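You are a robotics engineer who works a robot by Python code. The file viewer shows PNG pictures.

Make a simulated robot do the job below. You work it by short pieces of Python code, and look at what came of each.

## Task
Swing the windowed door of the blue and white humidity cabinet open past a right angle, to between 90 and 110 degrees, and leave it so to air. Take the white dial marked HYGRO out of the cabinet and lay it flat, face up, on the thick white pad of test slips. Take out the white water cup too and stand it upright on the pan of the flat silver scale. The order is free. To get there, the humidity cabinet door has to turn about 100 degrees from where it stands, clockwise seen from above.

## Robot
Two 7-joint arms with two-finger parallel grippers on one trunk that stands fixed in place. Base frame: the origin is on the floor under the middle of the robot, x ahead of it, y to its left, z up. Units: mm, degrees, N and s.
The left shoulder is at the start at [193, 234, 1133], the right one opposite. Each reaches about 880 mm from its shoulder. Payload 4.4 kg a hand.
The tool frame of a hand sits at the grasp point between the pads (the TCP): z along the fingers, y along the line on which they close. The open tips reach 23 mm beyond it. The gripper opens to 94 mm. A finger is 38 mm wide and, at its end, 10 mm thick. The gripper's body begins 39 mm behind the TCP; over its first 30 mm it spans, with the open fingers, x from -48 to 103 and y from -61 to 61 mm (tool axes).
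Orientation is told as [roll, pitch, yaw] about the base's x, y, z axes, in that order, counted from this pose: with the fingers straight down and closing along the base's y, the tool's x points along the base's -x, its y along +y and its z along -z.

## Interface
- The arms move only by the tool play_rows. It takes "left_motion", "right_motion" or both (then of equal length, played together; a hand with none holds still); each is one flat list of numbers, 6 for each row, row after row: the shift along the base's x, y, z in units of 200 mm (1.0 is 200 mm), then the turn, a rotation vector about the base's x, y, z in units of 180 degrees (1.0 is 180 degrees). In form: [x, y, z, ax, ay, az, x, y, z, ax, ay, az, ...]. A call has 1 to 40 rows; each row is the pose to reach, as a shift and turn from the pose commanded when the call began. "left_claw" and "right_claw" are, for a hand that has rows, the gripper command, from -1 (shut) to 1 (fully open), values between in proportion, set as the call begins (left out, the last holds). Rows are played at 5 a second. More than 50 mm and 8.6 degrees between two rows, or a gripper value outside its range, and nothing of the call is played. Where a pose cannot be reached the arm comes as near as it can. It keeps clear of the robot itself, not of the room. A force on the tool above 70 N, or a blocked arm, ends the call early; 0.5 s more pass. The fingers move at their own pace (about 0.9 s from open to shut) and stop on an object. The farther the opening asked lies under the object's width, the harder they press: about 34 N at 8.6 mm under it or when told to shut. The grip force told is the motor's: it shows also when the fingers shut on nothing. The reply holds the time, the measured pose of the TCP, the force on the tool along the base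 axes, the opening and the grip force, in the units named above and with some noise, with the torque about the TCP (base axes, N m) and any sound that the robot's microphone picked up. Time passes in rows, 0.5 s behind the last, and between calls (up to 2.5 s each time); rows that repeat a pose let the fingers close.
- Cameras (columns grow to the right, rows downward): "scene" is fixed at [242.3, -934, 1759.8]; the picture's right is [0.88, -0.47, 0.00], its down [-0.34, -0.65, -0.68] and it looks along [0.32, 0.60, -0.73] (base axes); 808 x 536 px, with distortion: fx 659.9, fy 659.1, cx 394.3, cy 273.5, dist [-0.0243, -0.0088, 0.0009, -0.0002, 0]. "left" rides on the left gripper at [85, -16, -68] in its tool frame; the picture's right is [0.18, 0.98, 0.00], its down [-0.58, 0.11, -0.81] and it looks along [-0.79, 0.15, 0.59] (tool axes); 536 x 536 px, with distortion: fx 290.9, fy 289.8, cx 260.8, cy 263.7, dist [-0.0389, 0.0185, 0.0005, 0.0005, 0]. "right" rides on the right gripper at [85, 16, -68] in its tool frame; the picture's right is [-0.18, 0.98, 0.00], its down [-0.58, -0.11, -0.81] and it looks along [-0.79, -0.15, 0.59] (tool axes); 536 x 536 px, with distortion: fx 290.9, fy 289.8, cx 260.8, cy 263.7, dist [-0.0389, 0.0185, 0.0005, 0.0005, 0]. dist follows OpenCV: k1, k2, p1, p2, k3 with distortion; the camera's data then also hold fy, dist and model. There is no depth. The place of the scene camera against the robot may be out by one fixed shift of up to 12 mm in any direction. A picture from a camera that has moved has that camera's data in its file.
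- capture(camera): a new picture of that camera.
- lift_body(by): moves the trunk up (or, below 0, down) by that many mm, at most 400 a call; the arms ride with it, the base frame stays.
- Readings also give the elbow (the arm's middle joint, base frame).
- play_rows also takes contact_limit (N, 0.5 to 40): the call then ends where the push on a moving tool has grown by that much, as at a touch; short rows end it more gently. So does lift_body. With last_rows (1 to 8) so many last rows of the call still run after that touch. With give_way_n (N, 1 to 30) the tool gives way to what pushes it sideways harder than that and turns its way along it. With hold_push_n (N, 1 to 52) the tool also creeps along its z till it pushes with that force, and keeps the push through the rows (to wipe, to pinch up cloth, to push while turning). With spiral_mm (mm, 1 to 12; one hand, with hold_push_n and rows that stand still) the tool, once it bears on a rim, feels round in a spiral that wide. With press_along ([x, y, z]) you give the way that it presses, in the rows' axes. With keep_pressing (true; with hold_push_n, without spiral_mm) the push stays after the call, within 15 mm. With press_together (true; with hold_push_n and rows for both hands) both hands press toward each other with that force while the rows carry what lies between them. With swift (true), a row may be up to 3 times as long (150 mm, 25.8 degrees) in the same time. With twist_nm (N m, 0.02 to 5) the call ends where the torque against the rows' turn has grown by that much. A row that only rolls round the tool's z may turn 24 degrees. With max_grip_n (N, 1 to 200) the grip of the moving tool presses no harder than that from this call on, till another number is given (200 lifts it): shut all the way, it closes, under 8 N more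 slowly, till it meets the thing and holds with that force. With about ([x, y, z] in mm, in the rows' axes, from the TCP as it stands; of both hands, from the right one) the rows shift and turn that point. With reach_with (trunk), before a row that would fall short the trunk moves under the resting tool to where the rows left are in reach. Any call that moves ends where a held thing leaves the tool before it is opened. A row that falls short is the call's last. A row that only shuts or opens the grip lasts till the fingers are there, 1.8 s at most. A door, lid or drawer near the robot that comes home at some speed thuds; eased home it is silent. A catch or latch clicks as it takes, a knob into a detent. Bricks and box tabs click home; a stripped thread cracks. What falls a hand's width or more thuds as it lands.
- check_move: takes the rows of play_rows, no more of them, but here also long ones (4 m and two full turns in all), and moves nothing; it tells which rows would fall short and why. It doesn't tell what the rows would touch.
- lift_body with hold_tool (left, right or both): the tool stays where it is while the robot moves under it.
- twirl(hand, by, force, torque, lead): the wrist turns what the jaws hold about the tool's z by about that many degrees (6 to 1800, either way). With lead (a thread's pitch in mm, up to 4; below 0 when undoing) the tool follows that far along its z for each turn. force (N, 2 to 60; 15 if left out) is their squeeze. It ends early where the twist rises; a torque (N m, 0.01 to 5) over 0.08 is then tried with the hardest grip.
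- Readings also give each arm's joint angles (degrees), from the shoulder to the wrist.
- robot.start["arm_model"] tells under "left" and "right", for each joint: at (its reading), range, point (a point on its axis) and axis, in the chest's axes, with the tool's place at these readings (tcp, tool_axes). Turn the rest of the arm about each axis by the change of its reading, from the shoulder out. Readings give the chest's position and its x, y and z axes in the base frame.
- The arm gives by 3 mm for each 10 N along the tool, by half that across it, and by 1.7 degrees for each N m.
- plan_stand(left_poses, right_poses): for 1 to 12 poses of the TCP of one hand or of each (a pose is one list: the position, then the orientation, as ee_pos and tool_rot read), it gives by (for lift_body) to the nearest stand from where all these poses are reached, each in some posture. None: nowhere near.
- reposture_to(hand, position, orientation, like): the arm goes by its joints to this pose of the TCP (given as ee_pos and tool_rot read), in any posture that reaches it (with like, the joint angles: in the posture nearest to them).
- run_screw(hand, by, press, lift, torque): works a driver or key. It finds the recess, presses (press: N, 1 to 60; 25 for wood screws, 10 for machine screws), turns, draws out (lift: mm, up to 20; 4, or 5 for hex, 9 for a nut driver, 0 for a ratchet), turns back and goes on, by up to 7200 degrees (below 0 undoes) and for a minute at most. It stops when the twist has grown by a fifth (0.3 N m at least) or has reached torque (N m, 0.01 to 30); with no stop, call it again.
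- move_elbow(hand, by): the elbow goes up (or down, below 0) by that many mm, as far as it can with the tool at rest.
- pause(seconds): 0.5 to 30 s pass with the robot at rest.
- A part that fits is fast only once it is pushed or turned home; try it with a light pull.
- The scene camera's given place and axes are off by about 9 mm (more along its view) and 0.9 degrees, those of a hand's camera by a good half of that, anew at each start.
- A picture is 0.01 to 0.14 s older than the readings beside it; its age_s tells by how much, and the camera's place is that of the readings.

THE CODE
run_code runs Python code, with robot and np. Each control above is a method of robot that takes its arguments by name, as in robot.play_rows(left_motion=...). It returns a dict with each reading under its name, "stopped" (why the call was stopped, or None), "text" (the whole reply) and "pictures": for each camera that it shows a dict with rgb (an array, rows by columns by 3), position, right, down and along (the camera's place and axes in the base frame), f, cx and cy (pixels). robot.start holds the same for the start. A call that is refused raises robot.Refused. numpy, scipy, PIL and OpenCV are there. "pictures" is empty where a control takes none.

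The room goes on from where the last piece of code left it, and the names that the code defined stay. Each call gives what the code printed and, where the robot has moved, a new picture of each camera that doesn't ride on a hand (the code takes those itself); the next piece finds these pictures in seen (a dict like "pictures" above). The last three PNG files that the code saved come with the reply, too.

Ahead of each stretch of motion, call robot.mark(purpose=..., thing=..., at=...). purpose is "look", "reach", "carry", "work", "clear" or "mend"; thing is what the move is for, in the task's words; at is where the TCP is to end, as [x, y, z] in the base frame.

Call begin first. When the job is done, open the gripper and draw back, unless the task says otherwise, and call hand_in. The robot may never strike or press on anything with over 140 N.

Request:
begin()

```text
The code runs in /workdir/runs/start0.
t: 0.0
left_ee_pos: [454.5, -70.8, 1264.6]
left_tool_rot: [0.0, 0.0, 0.1]
left_force: [-0.5, 0.4, 0.3]
left_ft_torque: [-0.01, -0.02, -0.01]
left_grip_width: 94.2
left_finger_force: 0.1
left_joint angles: [133.1, 32.3, -46.7, 103.6, -61.8, 114.2, -68.1]
left_elbow: [544.2, 227.9, 1268.5]
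right_ee_pos: [393.6, -478.7, 1184.8]
right_tool_rot: [0.0, -0.1, 0.0]
right_force: [-0.4, 0.0, 0.0]
right_ft_torque: [-0.03, 0.04, 0.02]
right_grip_width: 94.0
right_finger_force: 0.1
right_joint angles: [-40.3, 88.1, 100.1, 121.9, 117.5, -115.2, 30.7]
right_elbow: [113.6, -610.6, 1188.2]
trunk travel left (down, up): [-125.0, 263.0]
chest position: [144.3, 1.2, 1117.7]
chest axes: [[0.8962, 0.0, -0.4436], [0.0, 1.0, 0.0], [0.4436, 0.0, 0.8962]]
at 0 s; pictures: scene
```

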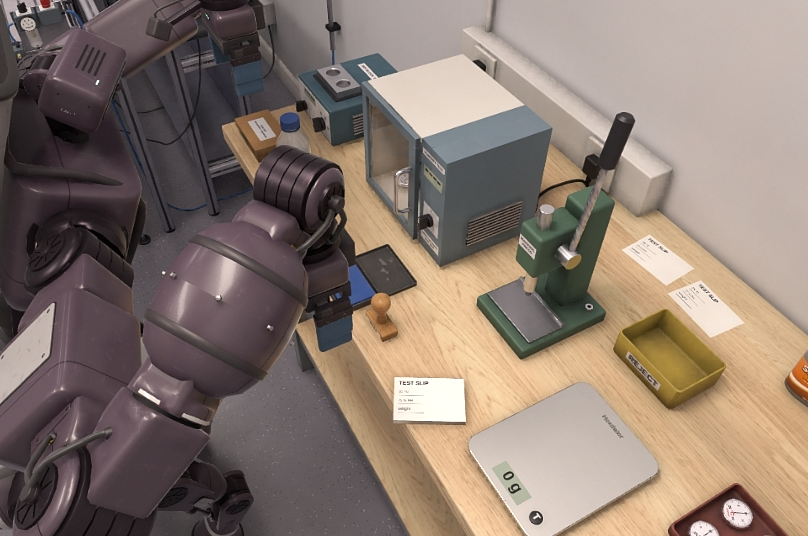

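```python
from PIL import Image
import cv2, json
print(robot.start.keys())
print(robot.start['text'])
print(robot.start['arm_model'])
P={}
for c in ['scene','left','right']:
    r=robot.capture(camera=c)
    p=r['pictures'][c]; P[c]=p
    print(c,{k:v for k,v in p.items() if k!='rgb'})
    im=Image.fromarray(p['rgb']); im=im.resize((im.width*2,im.height*2),Image.LANCZOS); im.save(c+'.png')
```

```text
dict_keys(['stopped', 'text', 't', 'left_ee_pos', 'left_tool_rot', 'left_force', 'left_ft_torque', 'left_grip_width', 'left_finger_force', 'left_joint angles', 'left_elbow', 'right_ee_pos', 'right_tool_rot', 'right_force', 'right_ft_torque', 'right_grip_width', 'right_finger_force', 'right_joint angles', 'right_elbow', 'trunk travel left (down, up)', 'chest position', 'chest axes', 'pictures', 'arm_model'])
t: 0.0
left_ee_pos: [454.5, -70.8, 1264.6]
left_tool_rot: [0.0, 0.0, 0.1]
left_force: [-0.5, 0.4, 0.3]
left_ft_torque: [-0.01, -0.02, -0.01]
left_grip_width: 94.2
left_finger_force: 0.1
left_joint angles: [133.1, 32.3, -46.7, 103.6, -61.8, 114.2, -68.1]
left_elbow: [544.2, 227.9, 1268.5]
right_ee_pos: [393.6, -478.7, 1184.8]
right_tool_rot: [0.0, -0.1, 0.0]
right_force: [-0.4, 0.0, 0.0]
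right_ft_torque: [-0.03, 0.04, 0.02]
right_grip_width: 94.0
right_finger_force: 0.1
right_joint angles: [-40.3, 88.1, 100.1, 121.9, 117.5, -115.2, 30.7]
right_elbow: [113.6, -610.6, 1188.2]
trunk travel left (down, up): [-125.0, 263.0]
chest position: [144.3, 1.2, 1117.7]
chest axes: [[0.8962, 0.0, -0.4436], [0.0, 1.0, 0.0], [0.4436, 0.0, 0.8962]]
{'left': {'at': [133.13, 32.28, -46.67, 103.61, -61.84, 114.25, -68.06], 'range': [[-66.0, 170.0], [-23.0, 147.0], [-147.0, 147.0], [2.0, 144.0], [-164.0, 164.0], [-115.0, 115.0], [-172.0, 172.0]], 'point': [[20.0, 170.8, 0.0], [35.9, 233.9, 35.1], [115.1, 239.9, 114.6], [289.3, 226.9, 312.6], [254.6, 128.6, 361.3], [140.1, -70.2, 412.3], [164.5, -70.2, 363.0]], 'axis': [[0.0, -0.9553, -0.2955], [-0.6836, -0.2157, 0.6972], [-0.7046, -0.0537, -0.7075], [0.6277, -0.5122, -0.5862], [0.4874, 0.8458, -0.2171], [0.8314, -0.3735, 0.4114], [-0.4435, 0.0001, 0.8963]], 'slides': [False, False, False, False, False, False, False], 'tcp': [211.9, -70.2, 267.1], 'tool_axes': [[-0.8963, -0.0001, -0.4435], [-0.0001, 1.0, -0.0002], [0.4435, -0.0001, -0.8963]]}, 'right': {'at': [-40.28, 88.13, 100.09, 121.9, 117.55, -115.16, 30.69], 'range': [[-66.0, 170.0], [-23.0, 147.0], [-147.0, 147.0], [2.0, 144.0], [-164.0, 164.0], [-115.0, 115.0], [-172.0, 172.0]], 'point': [[20.0, -170.8, 0.0], [5.9, -243.2, 5.0], [-17.8, -352.9, 9.6], [-58.3, -610.9, 48.4], [0.1, -587.2, 144.6], [119.7, -478.7, 315.3], [144.1, -478.7, 266.0]], 'axis': [[0.0, -0.9553, 0.2955], [-0.7628, 0.1911, 0.6177], [-0.2111, -0.9766, 0.0413], [-0.8581, 0.2054, 0.4706], [0.509, 0.4618, 0.7264], [0.4572, -0.8601, 0.2264], [0.4437, 0.0, -0.8962]], 'slides': [False, False, False, False, False, False, False], 'tcp': [191.6, -478.7, 170.1], 'tool_axes': [[-0.8962, 0.0003, -0.4437], [0.0003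, 1.0, 0.0001], [0.4437, 0.0, -0.8962]]}}
scene {'position': array([ 242.3, -934. , 1759.8]), 'right': array([ 0.8841, -0.4674,  0.    ]), 'down': array([-0.3424, -0.6477, -0.6806]), 'along': array([ 0.3181,  0.6017, -0.7327]), 'f': 659.9, 'cx': 394.3, 'cy': 273.5, 'fy': 659.1, 'dist': array([-0.0243, -0.0088,  0.0009, -0.0002,  0.    ]), 'model': 'radial', 'age_s': 0.036}
left {'position': array([ 367.5,  -83.8, 1331.6]), 'right': array([-0.1837,  0.983 , -0.0016]), 'down': array([0.5807, 0.1099, 0.8067]), 'along': array([ 0.7931,  0.1473, -0.591 ]), 'f': 290.9, 'cx': 260.8, 'cy': 263.7, 'fy': 289.8, 'dist': array([-0.0389,  0.0185,  0.0005,  0.0005,  0.    ]), 'model': 'radial', 'age_s': 0.032}
right {'position': array([ 306.9, -462.3, 1252.3]), 'right': array([1.845e-01, 9.829e-01, 6.000e-04]), 'down': array([ 0.5814, -0.1095,  0.8062]), 'along': array([ 0.7924, -0.1484, -0.5916]), 'f': 290.9, 'cx': 260.8, 'cy': 263.7, 'fy': 289.8, 'dist': array([-0.0389,  0.0185,  0.0005,  0.0005,  0.    ]), 'model': 'radial', 'age_s': 0.02}
at 0 s; pictures: scene.png, left.png, right.png
```

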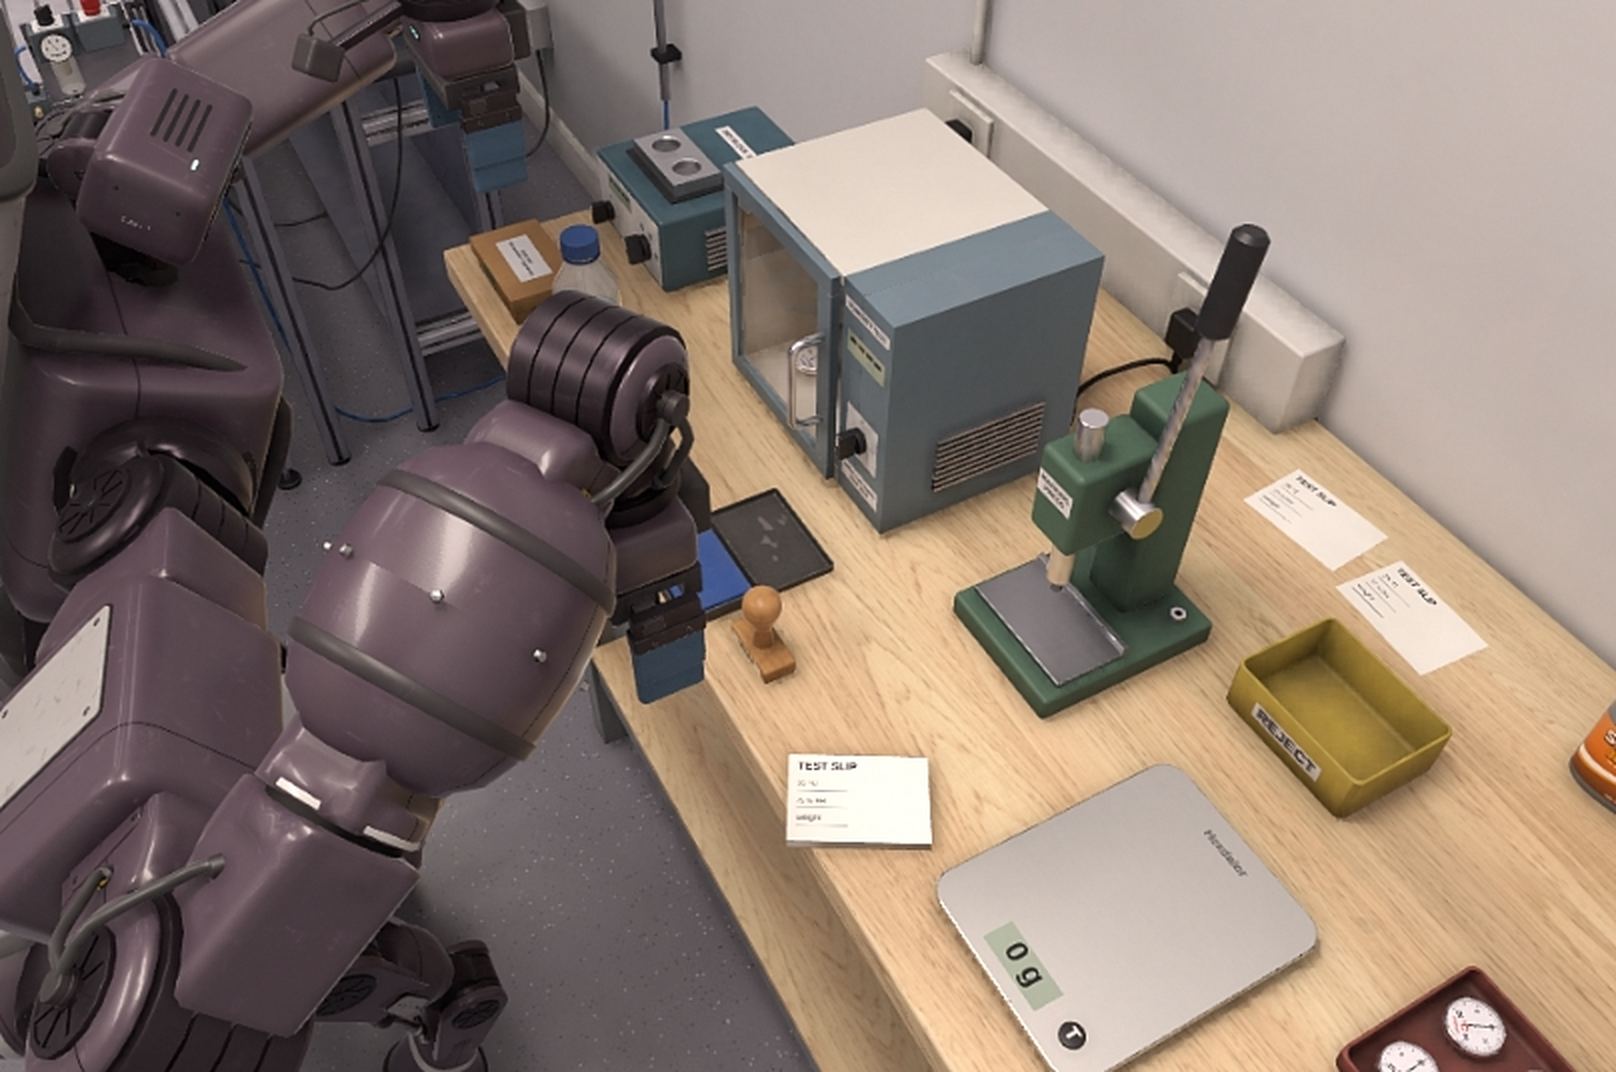

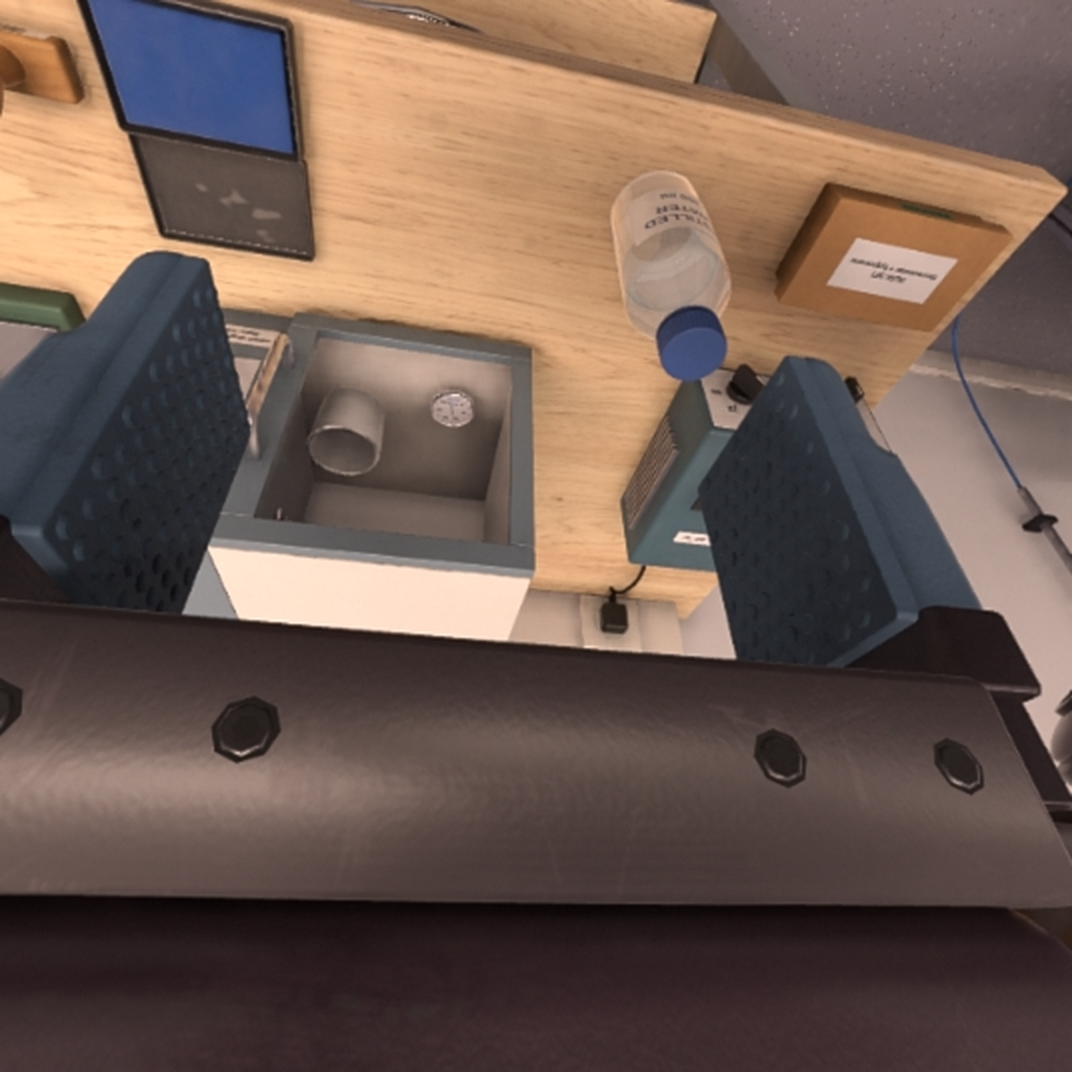

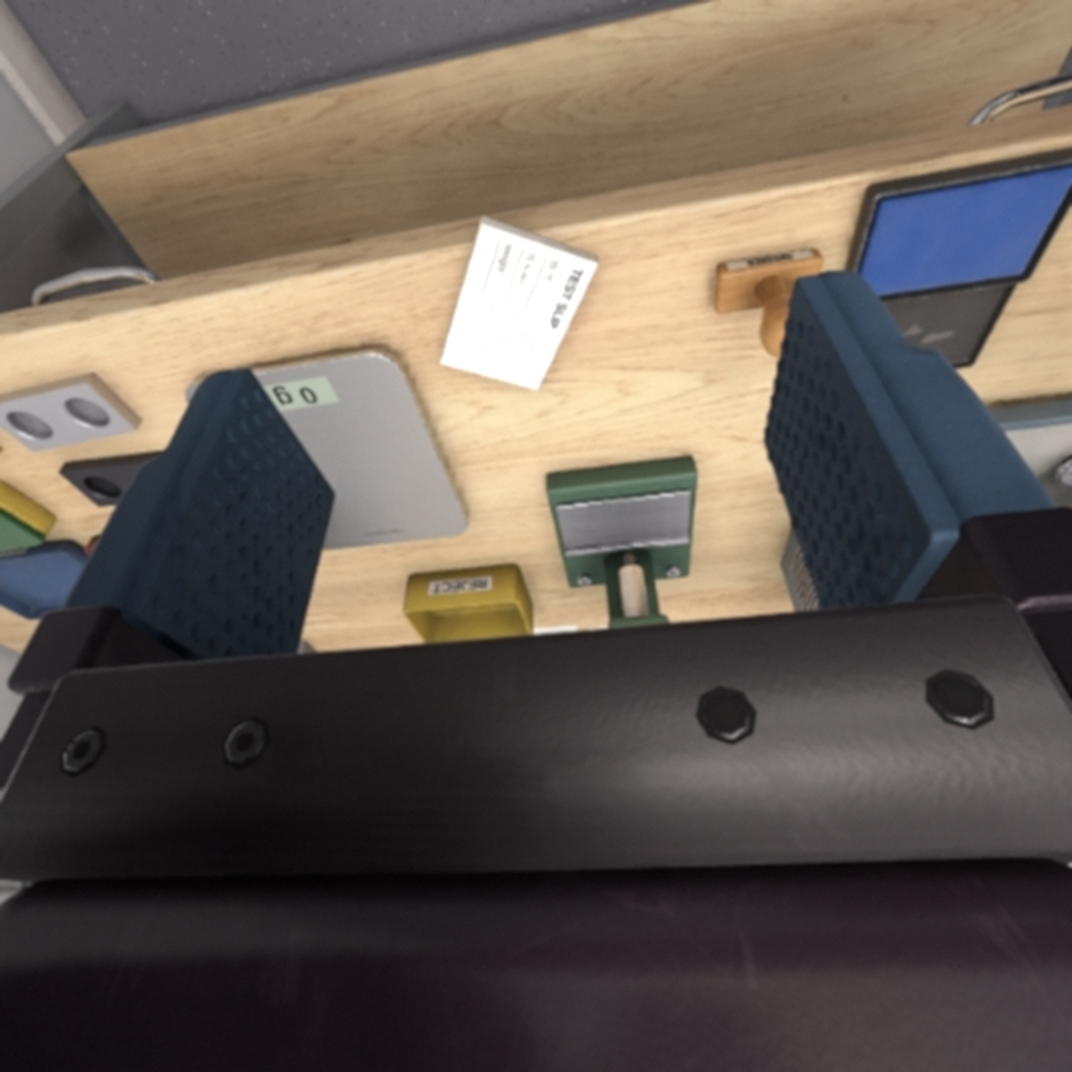

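```python
from PIL import ImageDraw
def K(p): return np.array([[p['f'],0,p['cx']],[0,p.get('fy',p['f']),p['cy']],[0,0,1]])
def ray(p,uv):
    n=cv2.undistortPoints(np.array([[uv]],float),K(p),np.array(p['dist'],float))[0,0]
    d=p['right']*n[0]+p['down']*n[1]+p['along']
    return np.array(p['position'],float),d/np.linalg.norm(d)
def proj(p,X):
    X=np.atleast_2d(np.array(X,float))-p['position']
    C=np.stack([X@p['right'],X@p['down'],X@p['along']],1)
    return cv2.projectPoints(C,np.zeros(3),np.zeros(3),K(p),np.array(p['dist'],float))[0][:,0]
def onz(p,uv,z):
    o,d=ray(p,uv); return o+d*(z-o[2])/d[2]
def onx(p,uv,x):
    o,d=ray(p,uv); return o+d*(x-o[0])/d[0]
def tri(*obs):
    A=np.zeros((3,3));b=np.zeros(3);R=[]
    for p,uv in obs:
        o,d=ray(p,uv);M=np.eye(3)-np.outer(d,d);A+=M;b+=M@o;R.append((o,M))
    X=np.linalg.solve(A,b)
    return X.round(1),[round(float(np.linalg.norm(M@(X-o))),1) for o,M in R]
def crop(p,box,name,s=6,step=10,pts=None,gam=1.0):
    x0,y0,x1,y1=box
    a=p['rgb']
    if gam!=1.0: a=(255*(a/255.)**gam).astype(np.uint8)
    im=Image.fromarray(a).crop(box).resize(((x1-x0)*s,(y1-y0)*s),Image.BICUBIC)
    d=ImageDraw.Draw(im)
    for x in range((x0//step+1)*step,x1,step):
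        X=(x-x0+.5)*s; d.line([(X,0),(X,8)],fill=(255,0,0)); d.text((X-8,9),str(x),fill=(255,0,0))
        for y in range((y0//step+1)*step,y1,step):
            Y=(y-y0+.5)*s; d.ellipse([X-1,Y-1,X+1,Y+1],fill=(255,0,0))
    for y in range((y0//step+1)*step,y1,step):
        Y=(y-y0+.5)*s; d.line([(0,Y),(8,Y)],fill=(255,0,0)); d.text((10,Y-5),str(y),fill=(255,0,0))
    if pts is not None:
        for u,v in pts:
            X=(u-x0+.5)*s;Y=(v-y0+.5)*s; d.ellipse([X-2,Y-2,X+2,Y+2],fill=(0,255,0))
    im.save(name)
def avg(c,n=6):
    ims=[]
    for i in range(n):
        p=robot.capture(camera=c)['pictures'][c]; ims.append(p['rgb'].astype(float))
    p=dict(p); p['rgb']=np.mean(ims,0).round().astype(np.uint8); return p
S0=P['scene'];L0=P['left'];R0=P['right']
crop(S0,(340,40,570,280),'a.png',s=5)
crop(L0,(90,140,290,330),'b.png',s=6)
crop(R0,(80,80,380,320),'c.png',s=4)
```

```text
at 0 s; pictures: a.png, b.png, c.png
```

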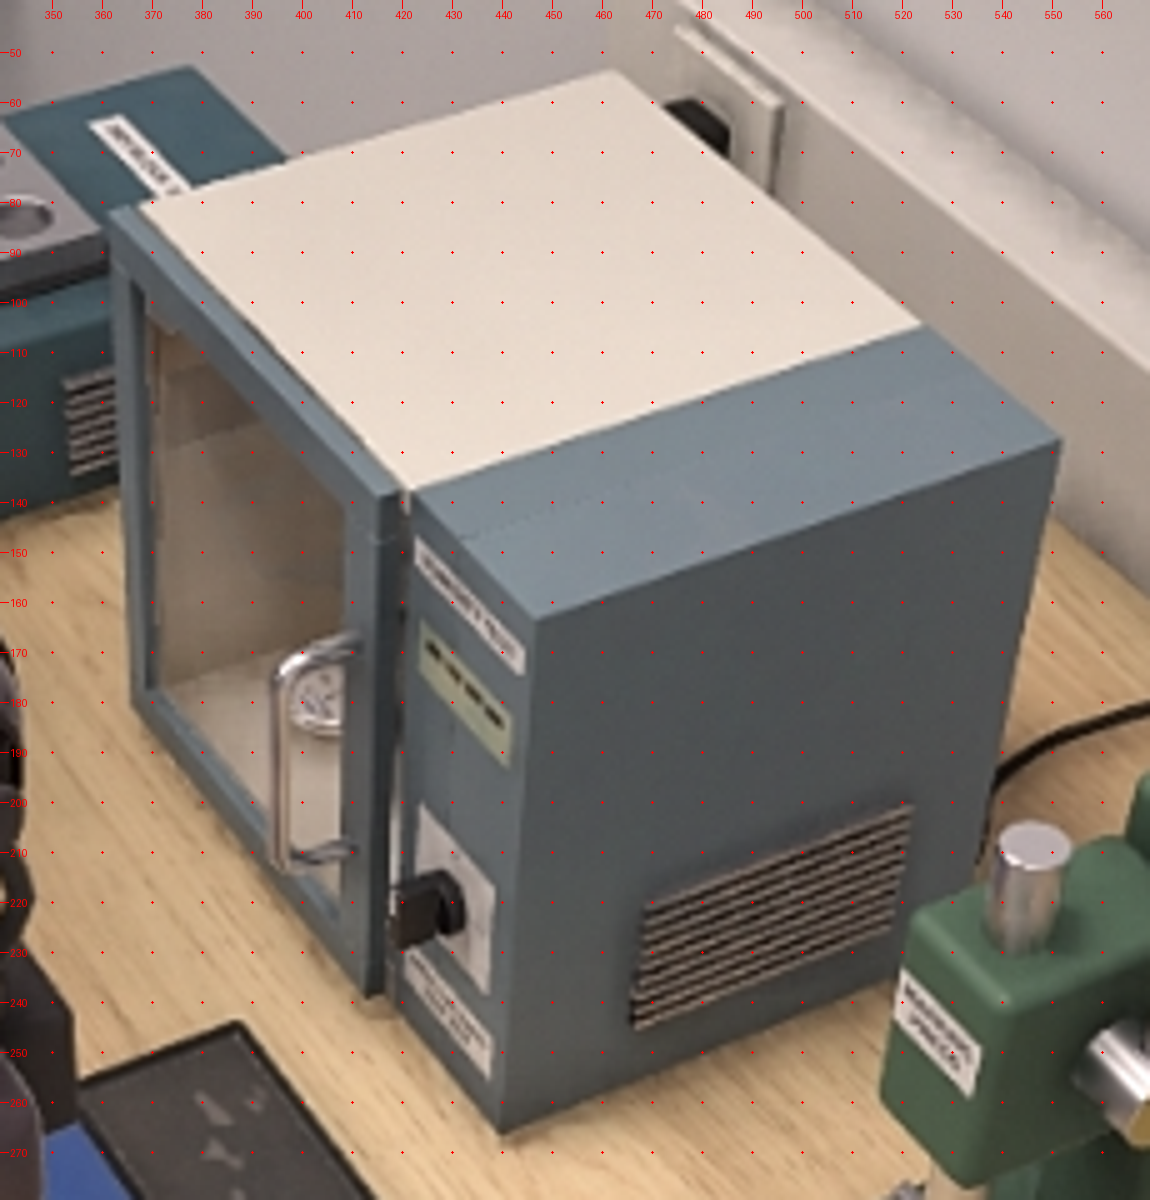

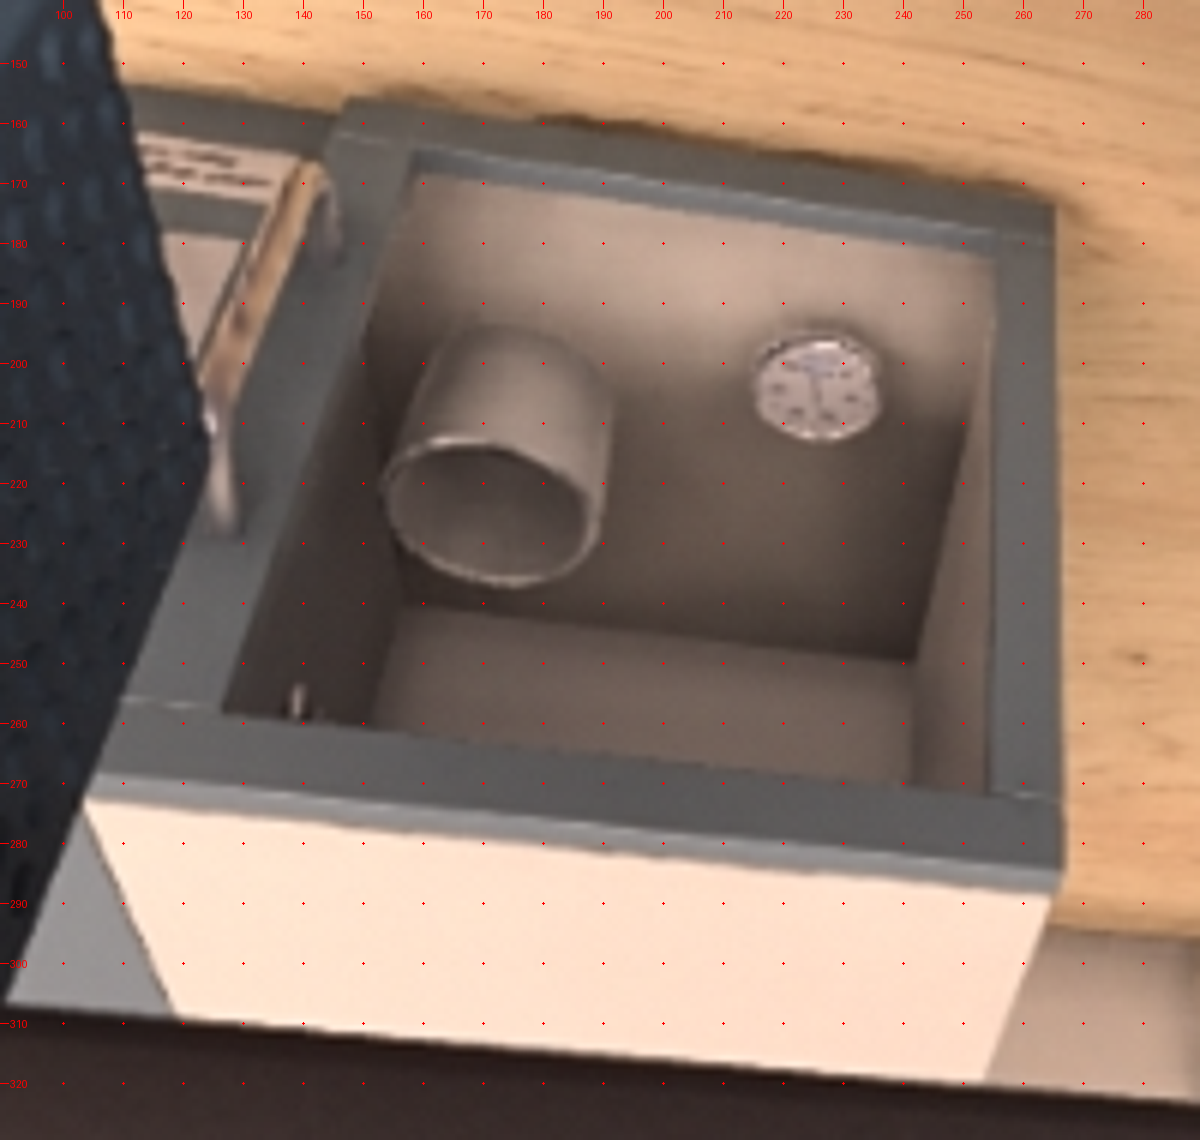

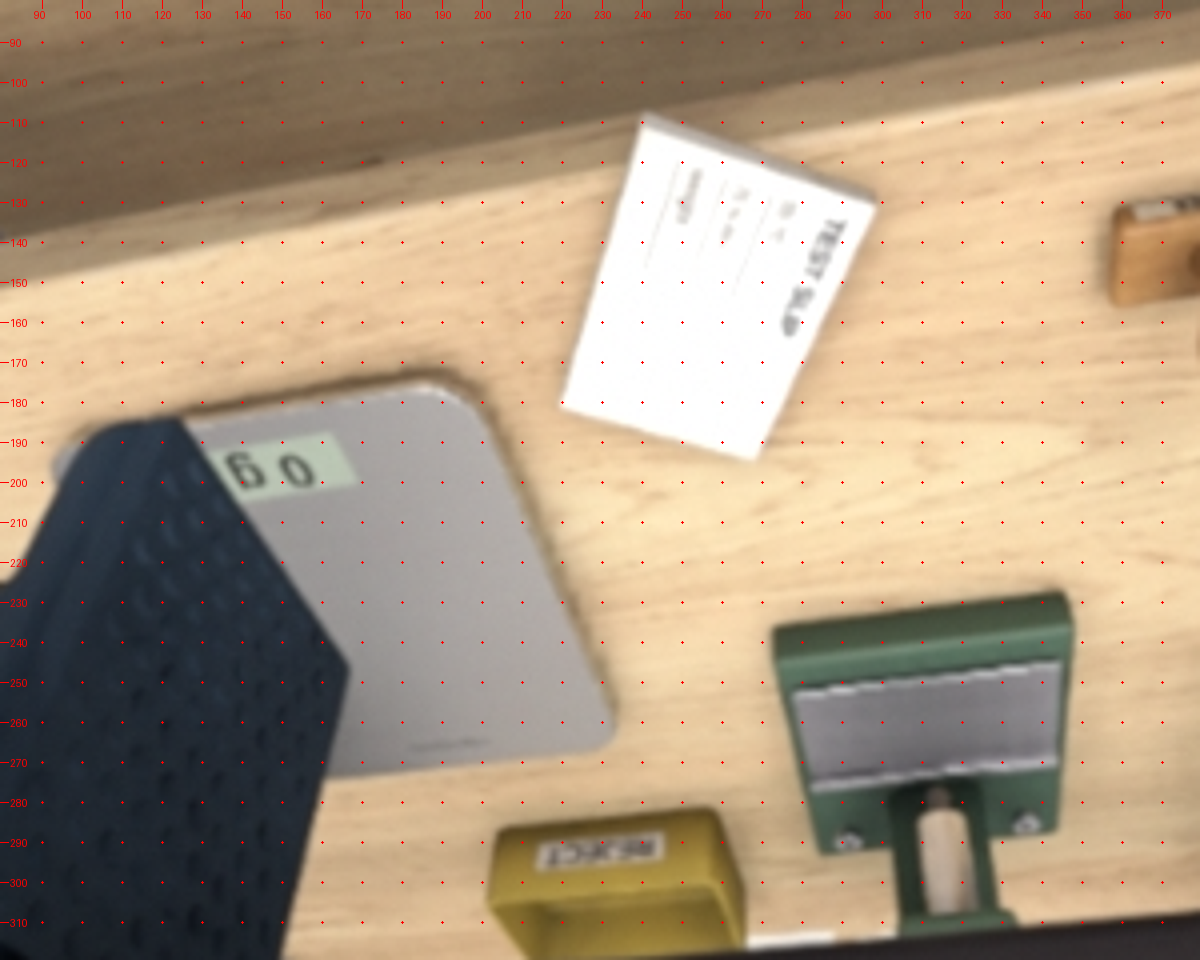

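```python
pairs={
'door top left front':((361.3,82.3),(266.8,284.5)),
'door top right front':((415.5,139),(104.3,267.5)),
'door bot left front':((366,181),(265.3,173.7)),
'door bot right front':((413,239.3),(147,155.5)),
'body top left front':((367.3,80.5),(264.5,288.7)),
'handle top root':((410.5,168),(127,227.5)),
'handle bot root':((409.5,209),(145,182)),
'dial':((404.5,179),(225.7,204.3)),
'inklid corner':((387.5,244),(157,129.5)),
'bottle cap':((289.5,118.5),(346.5,176)),
'table corner':((222,126),(534,93)),
}
for k,(a,b) in pairs.items(): print(k,tri((S0,a),(L0,b)))
crop(S0,(380,360,680,536),'a.png',s=5)
crop(S0,(210,70,400,200),'b.png',s=6)
crop(L0,(280,60,536,220),'c.png',s=5)
```

```text
door top left front (array([ 659.4,  -20.5, 1152.2]), [7.0, 7.0])
door top right front (array([ 661. , -205.6, 1151.2]), [7.4, 7.4])
door bot left front (array([657.6, -22.7, 940.6]), [6.2, 6.2])
door bot right front (array([ 658.5, -207.7,  940.6]), [7.0, 7.0])
body top left front (array([ 670.6,  -20.9, 1152.1]), [7.6, 7.6])
handle top root (array([ 657.8, -196.7, 1091. ]), [6.9, 6.9])
handle bot root (array([ 657.4, -195.8, 1003.1]), [6.8, 6.8])
dial (array([712.1, -79.7, 965.5]), [5.9, 5.9])
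inklid corner (array([ 616.3, -190.5,  934.1]), [6.7, 6.7])
bottle cap (array([ 541. ,   39. , 1083.6]), [6.0, 6.0])
table corner (array([465.9, 276.5, 952.1]), [3.9, 3.9])
at 0 s; pictures: a.png, b.png, c.png
```

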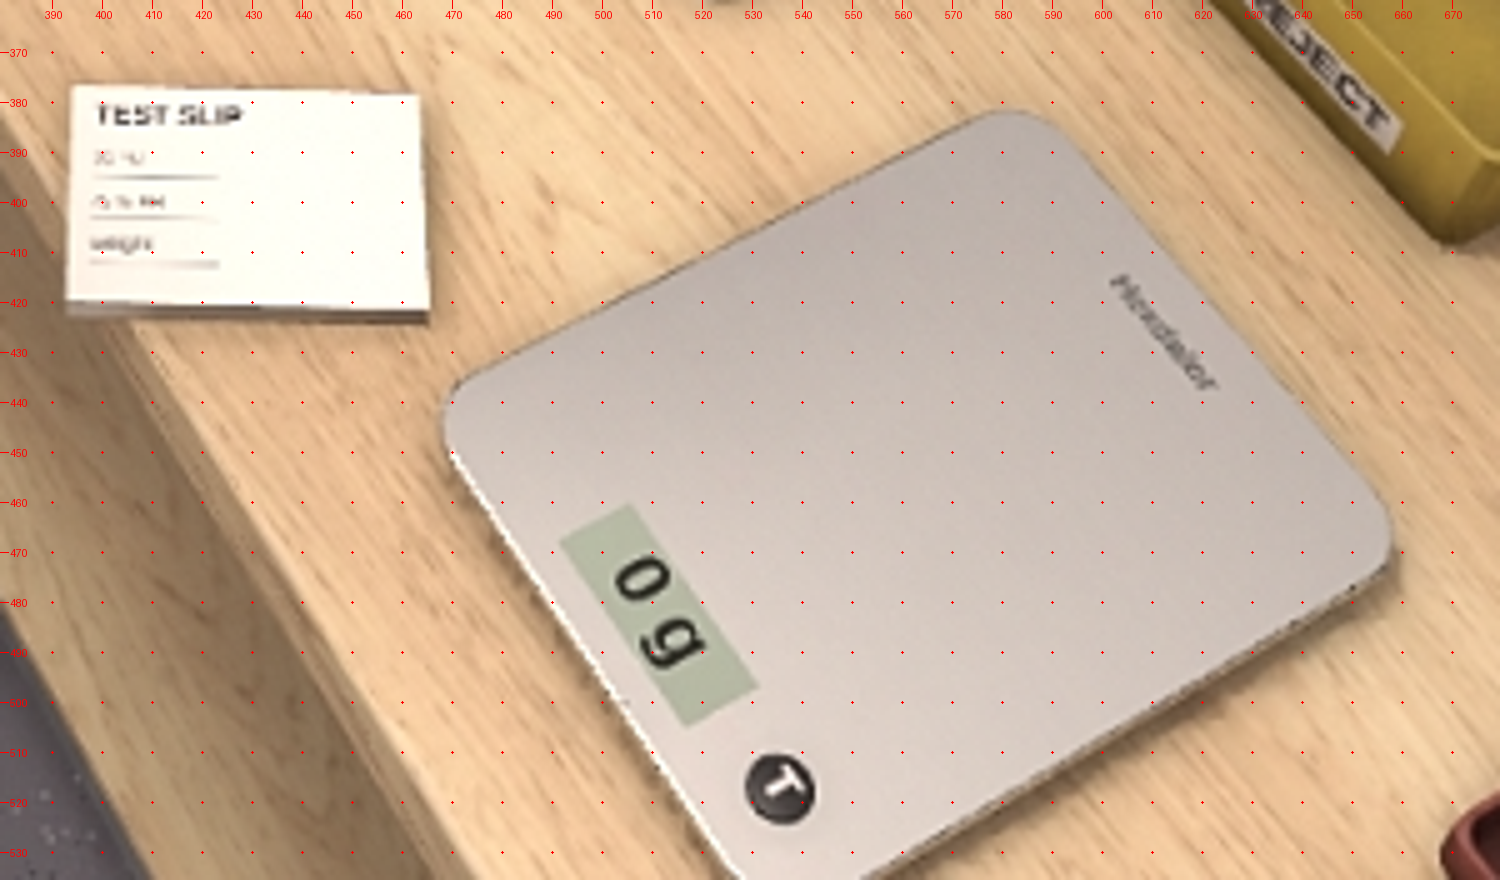

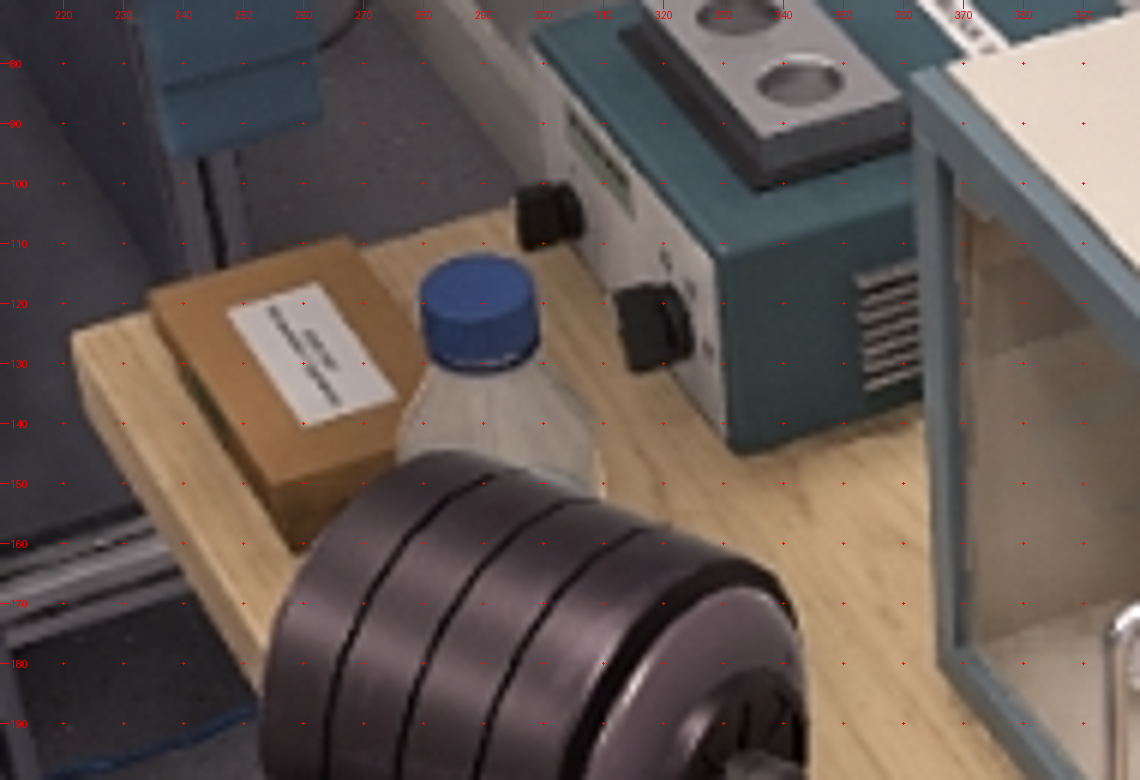

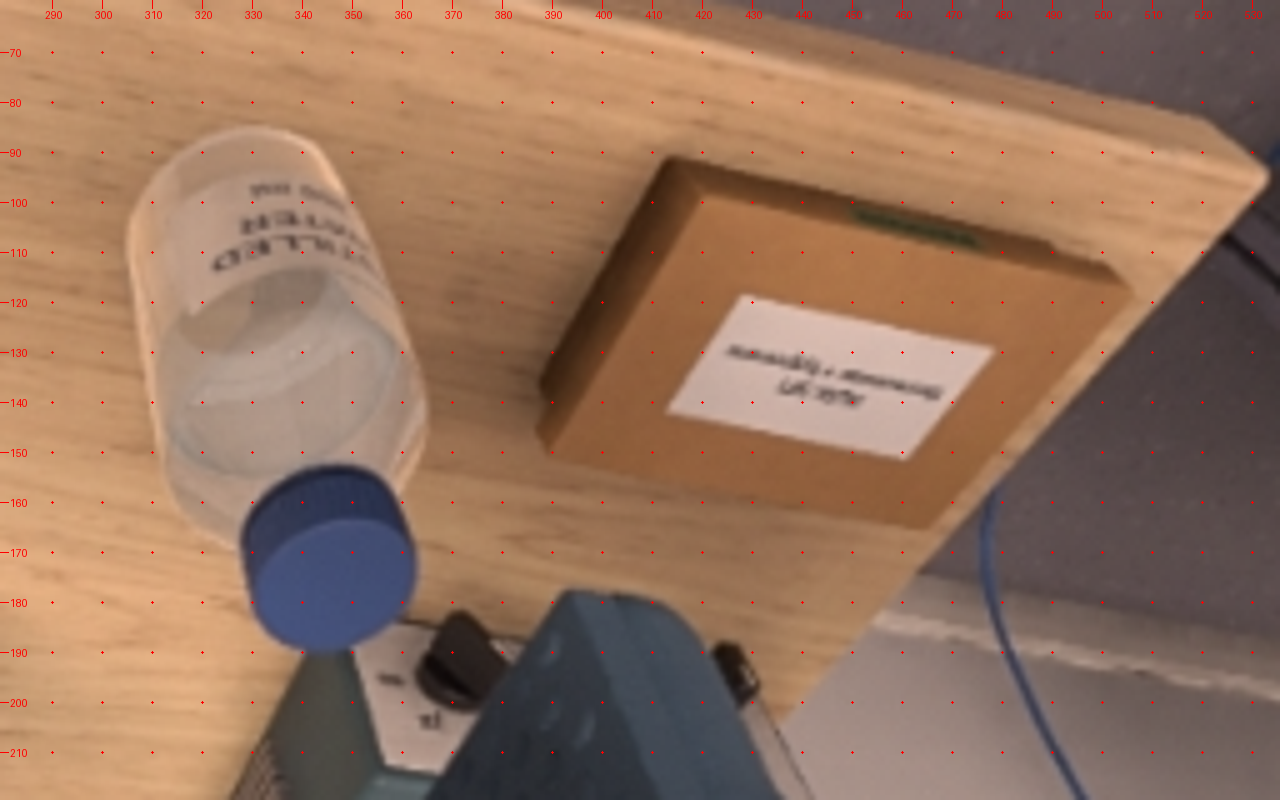

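```python
crop(R0,(340,50,536,260),'a.png',s=6)
crop(L0,(0,0,180,180),'b.png',s=6)
crop(S0,(300,230,620,370),'c.png',s=5)
```

```text
at 0 s; pictures: a.png, b.png, c.png
```

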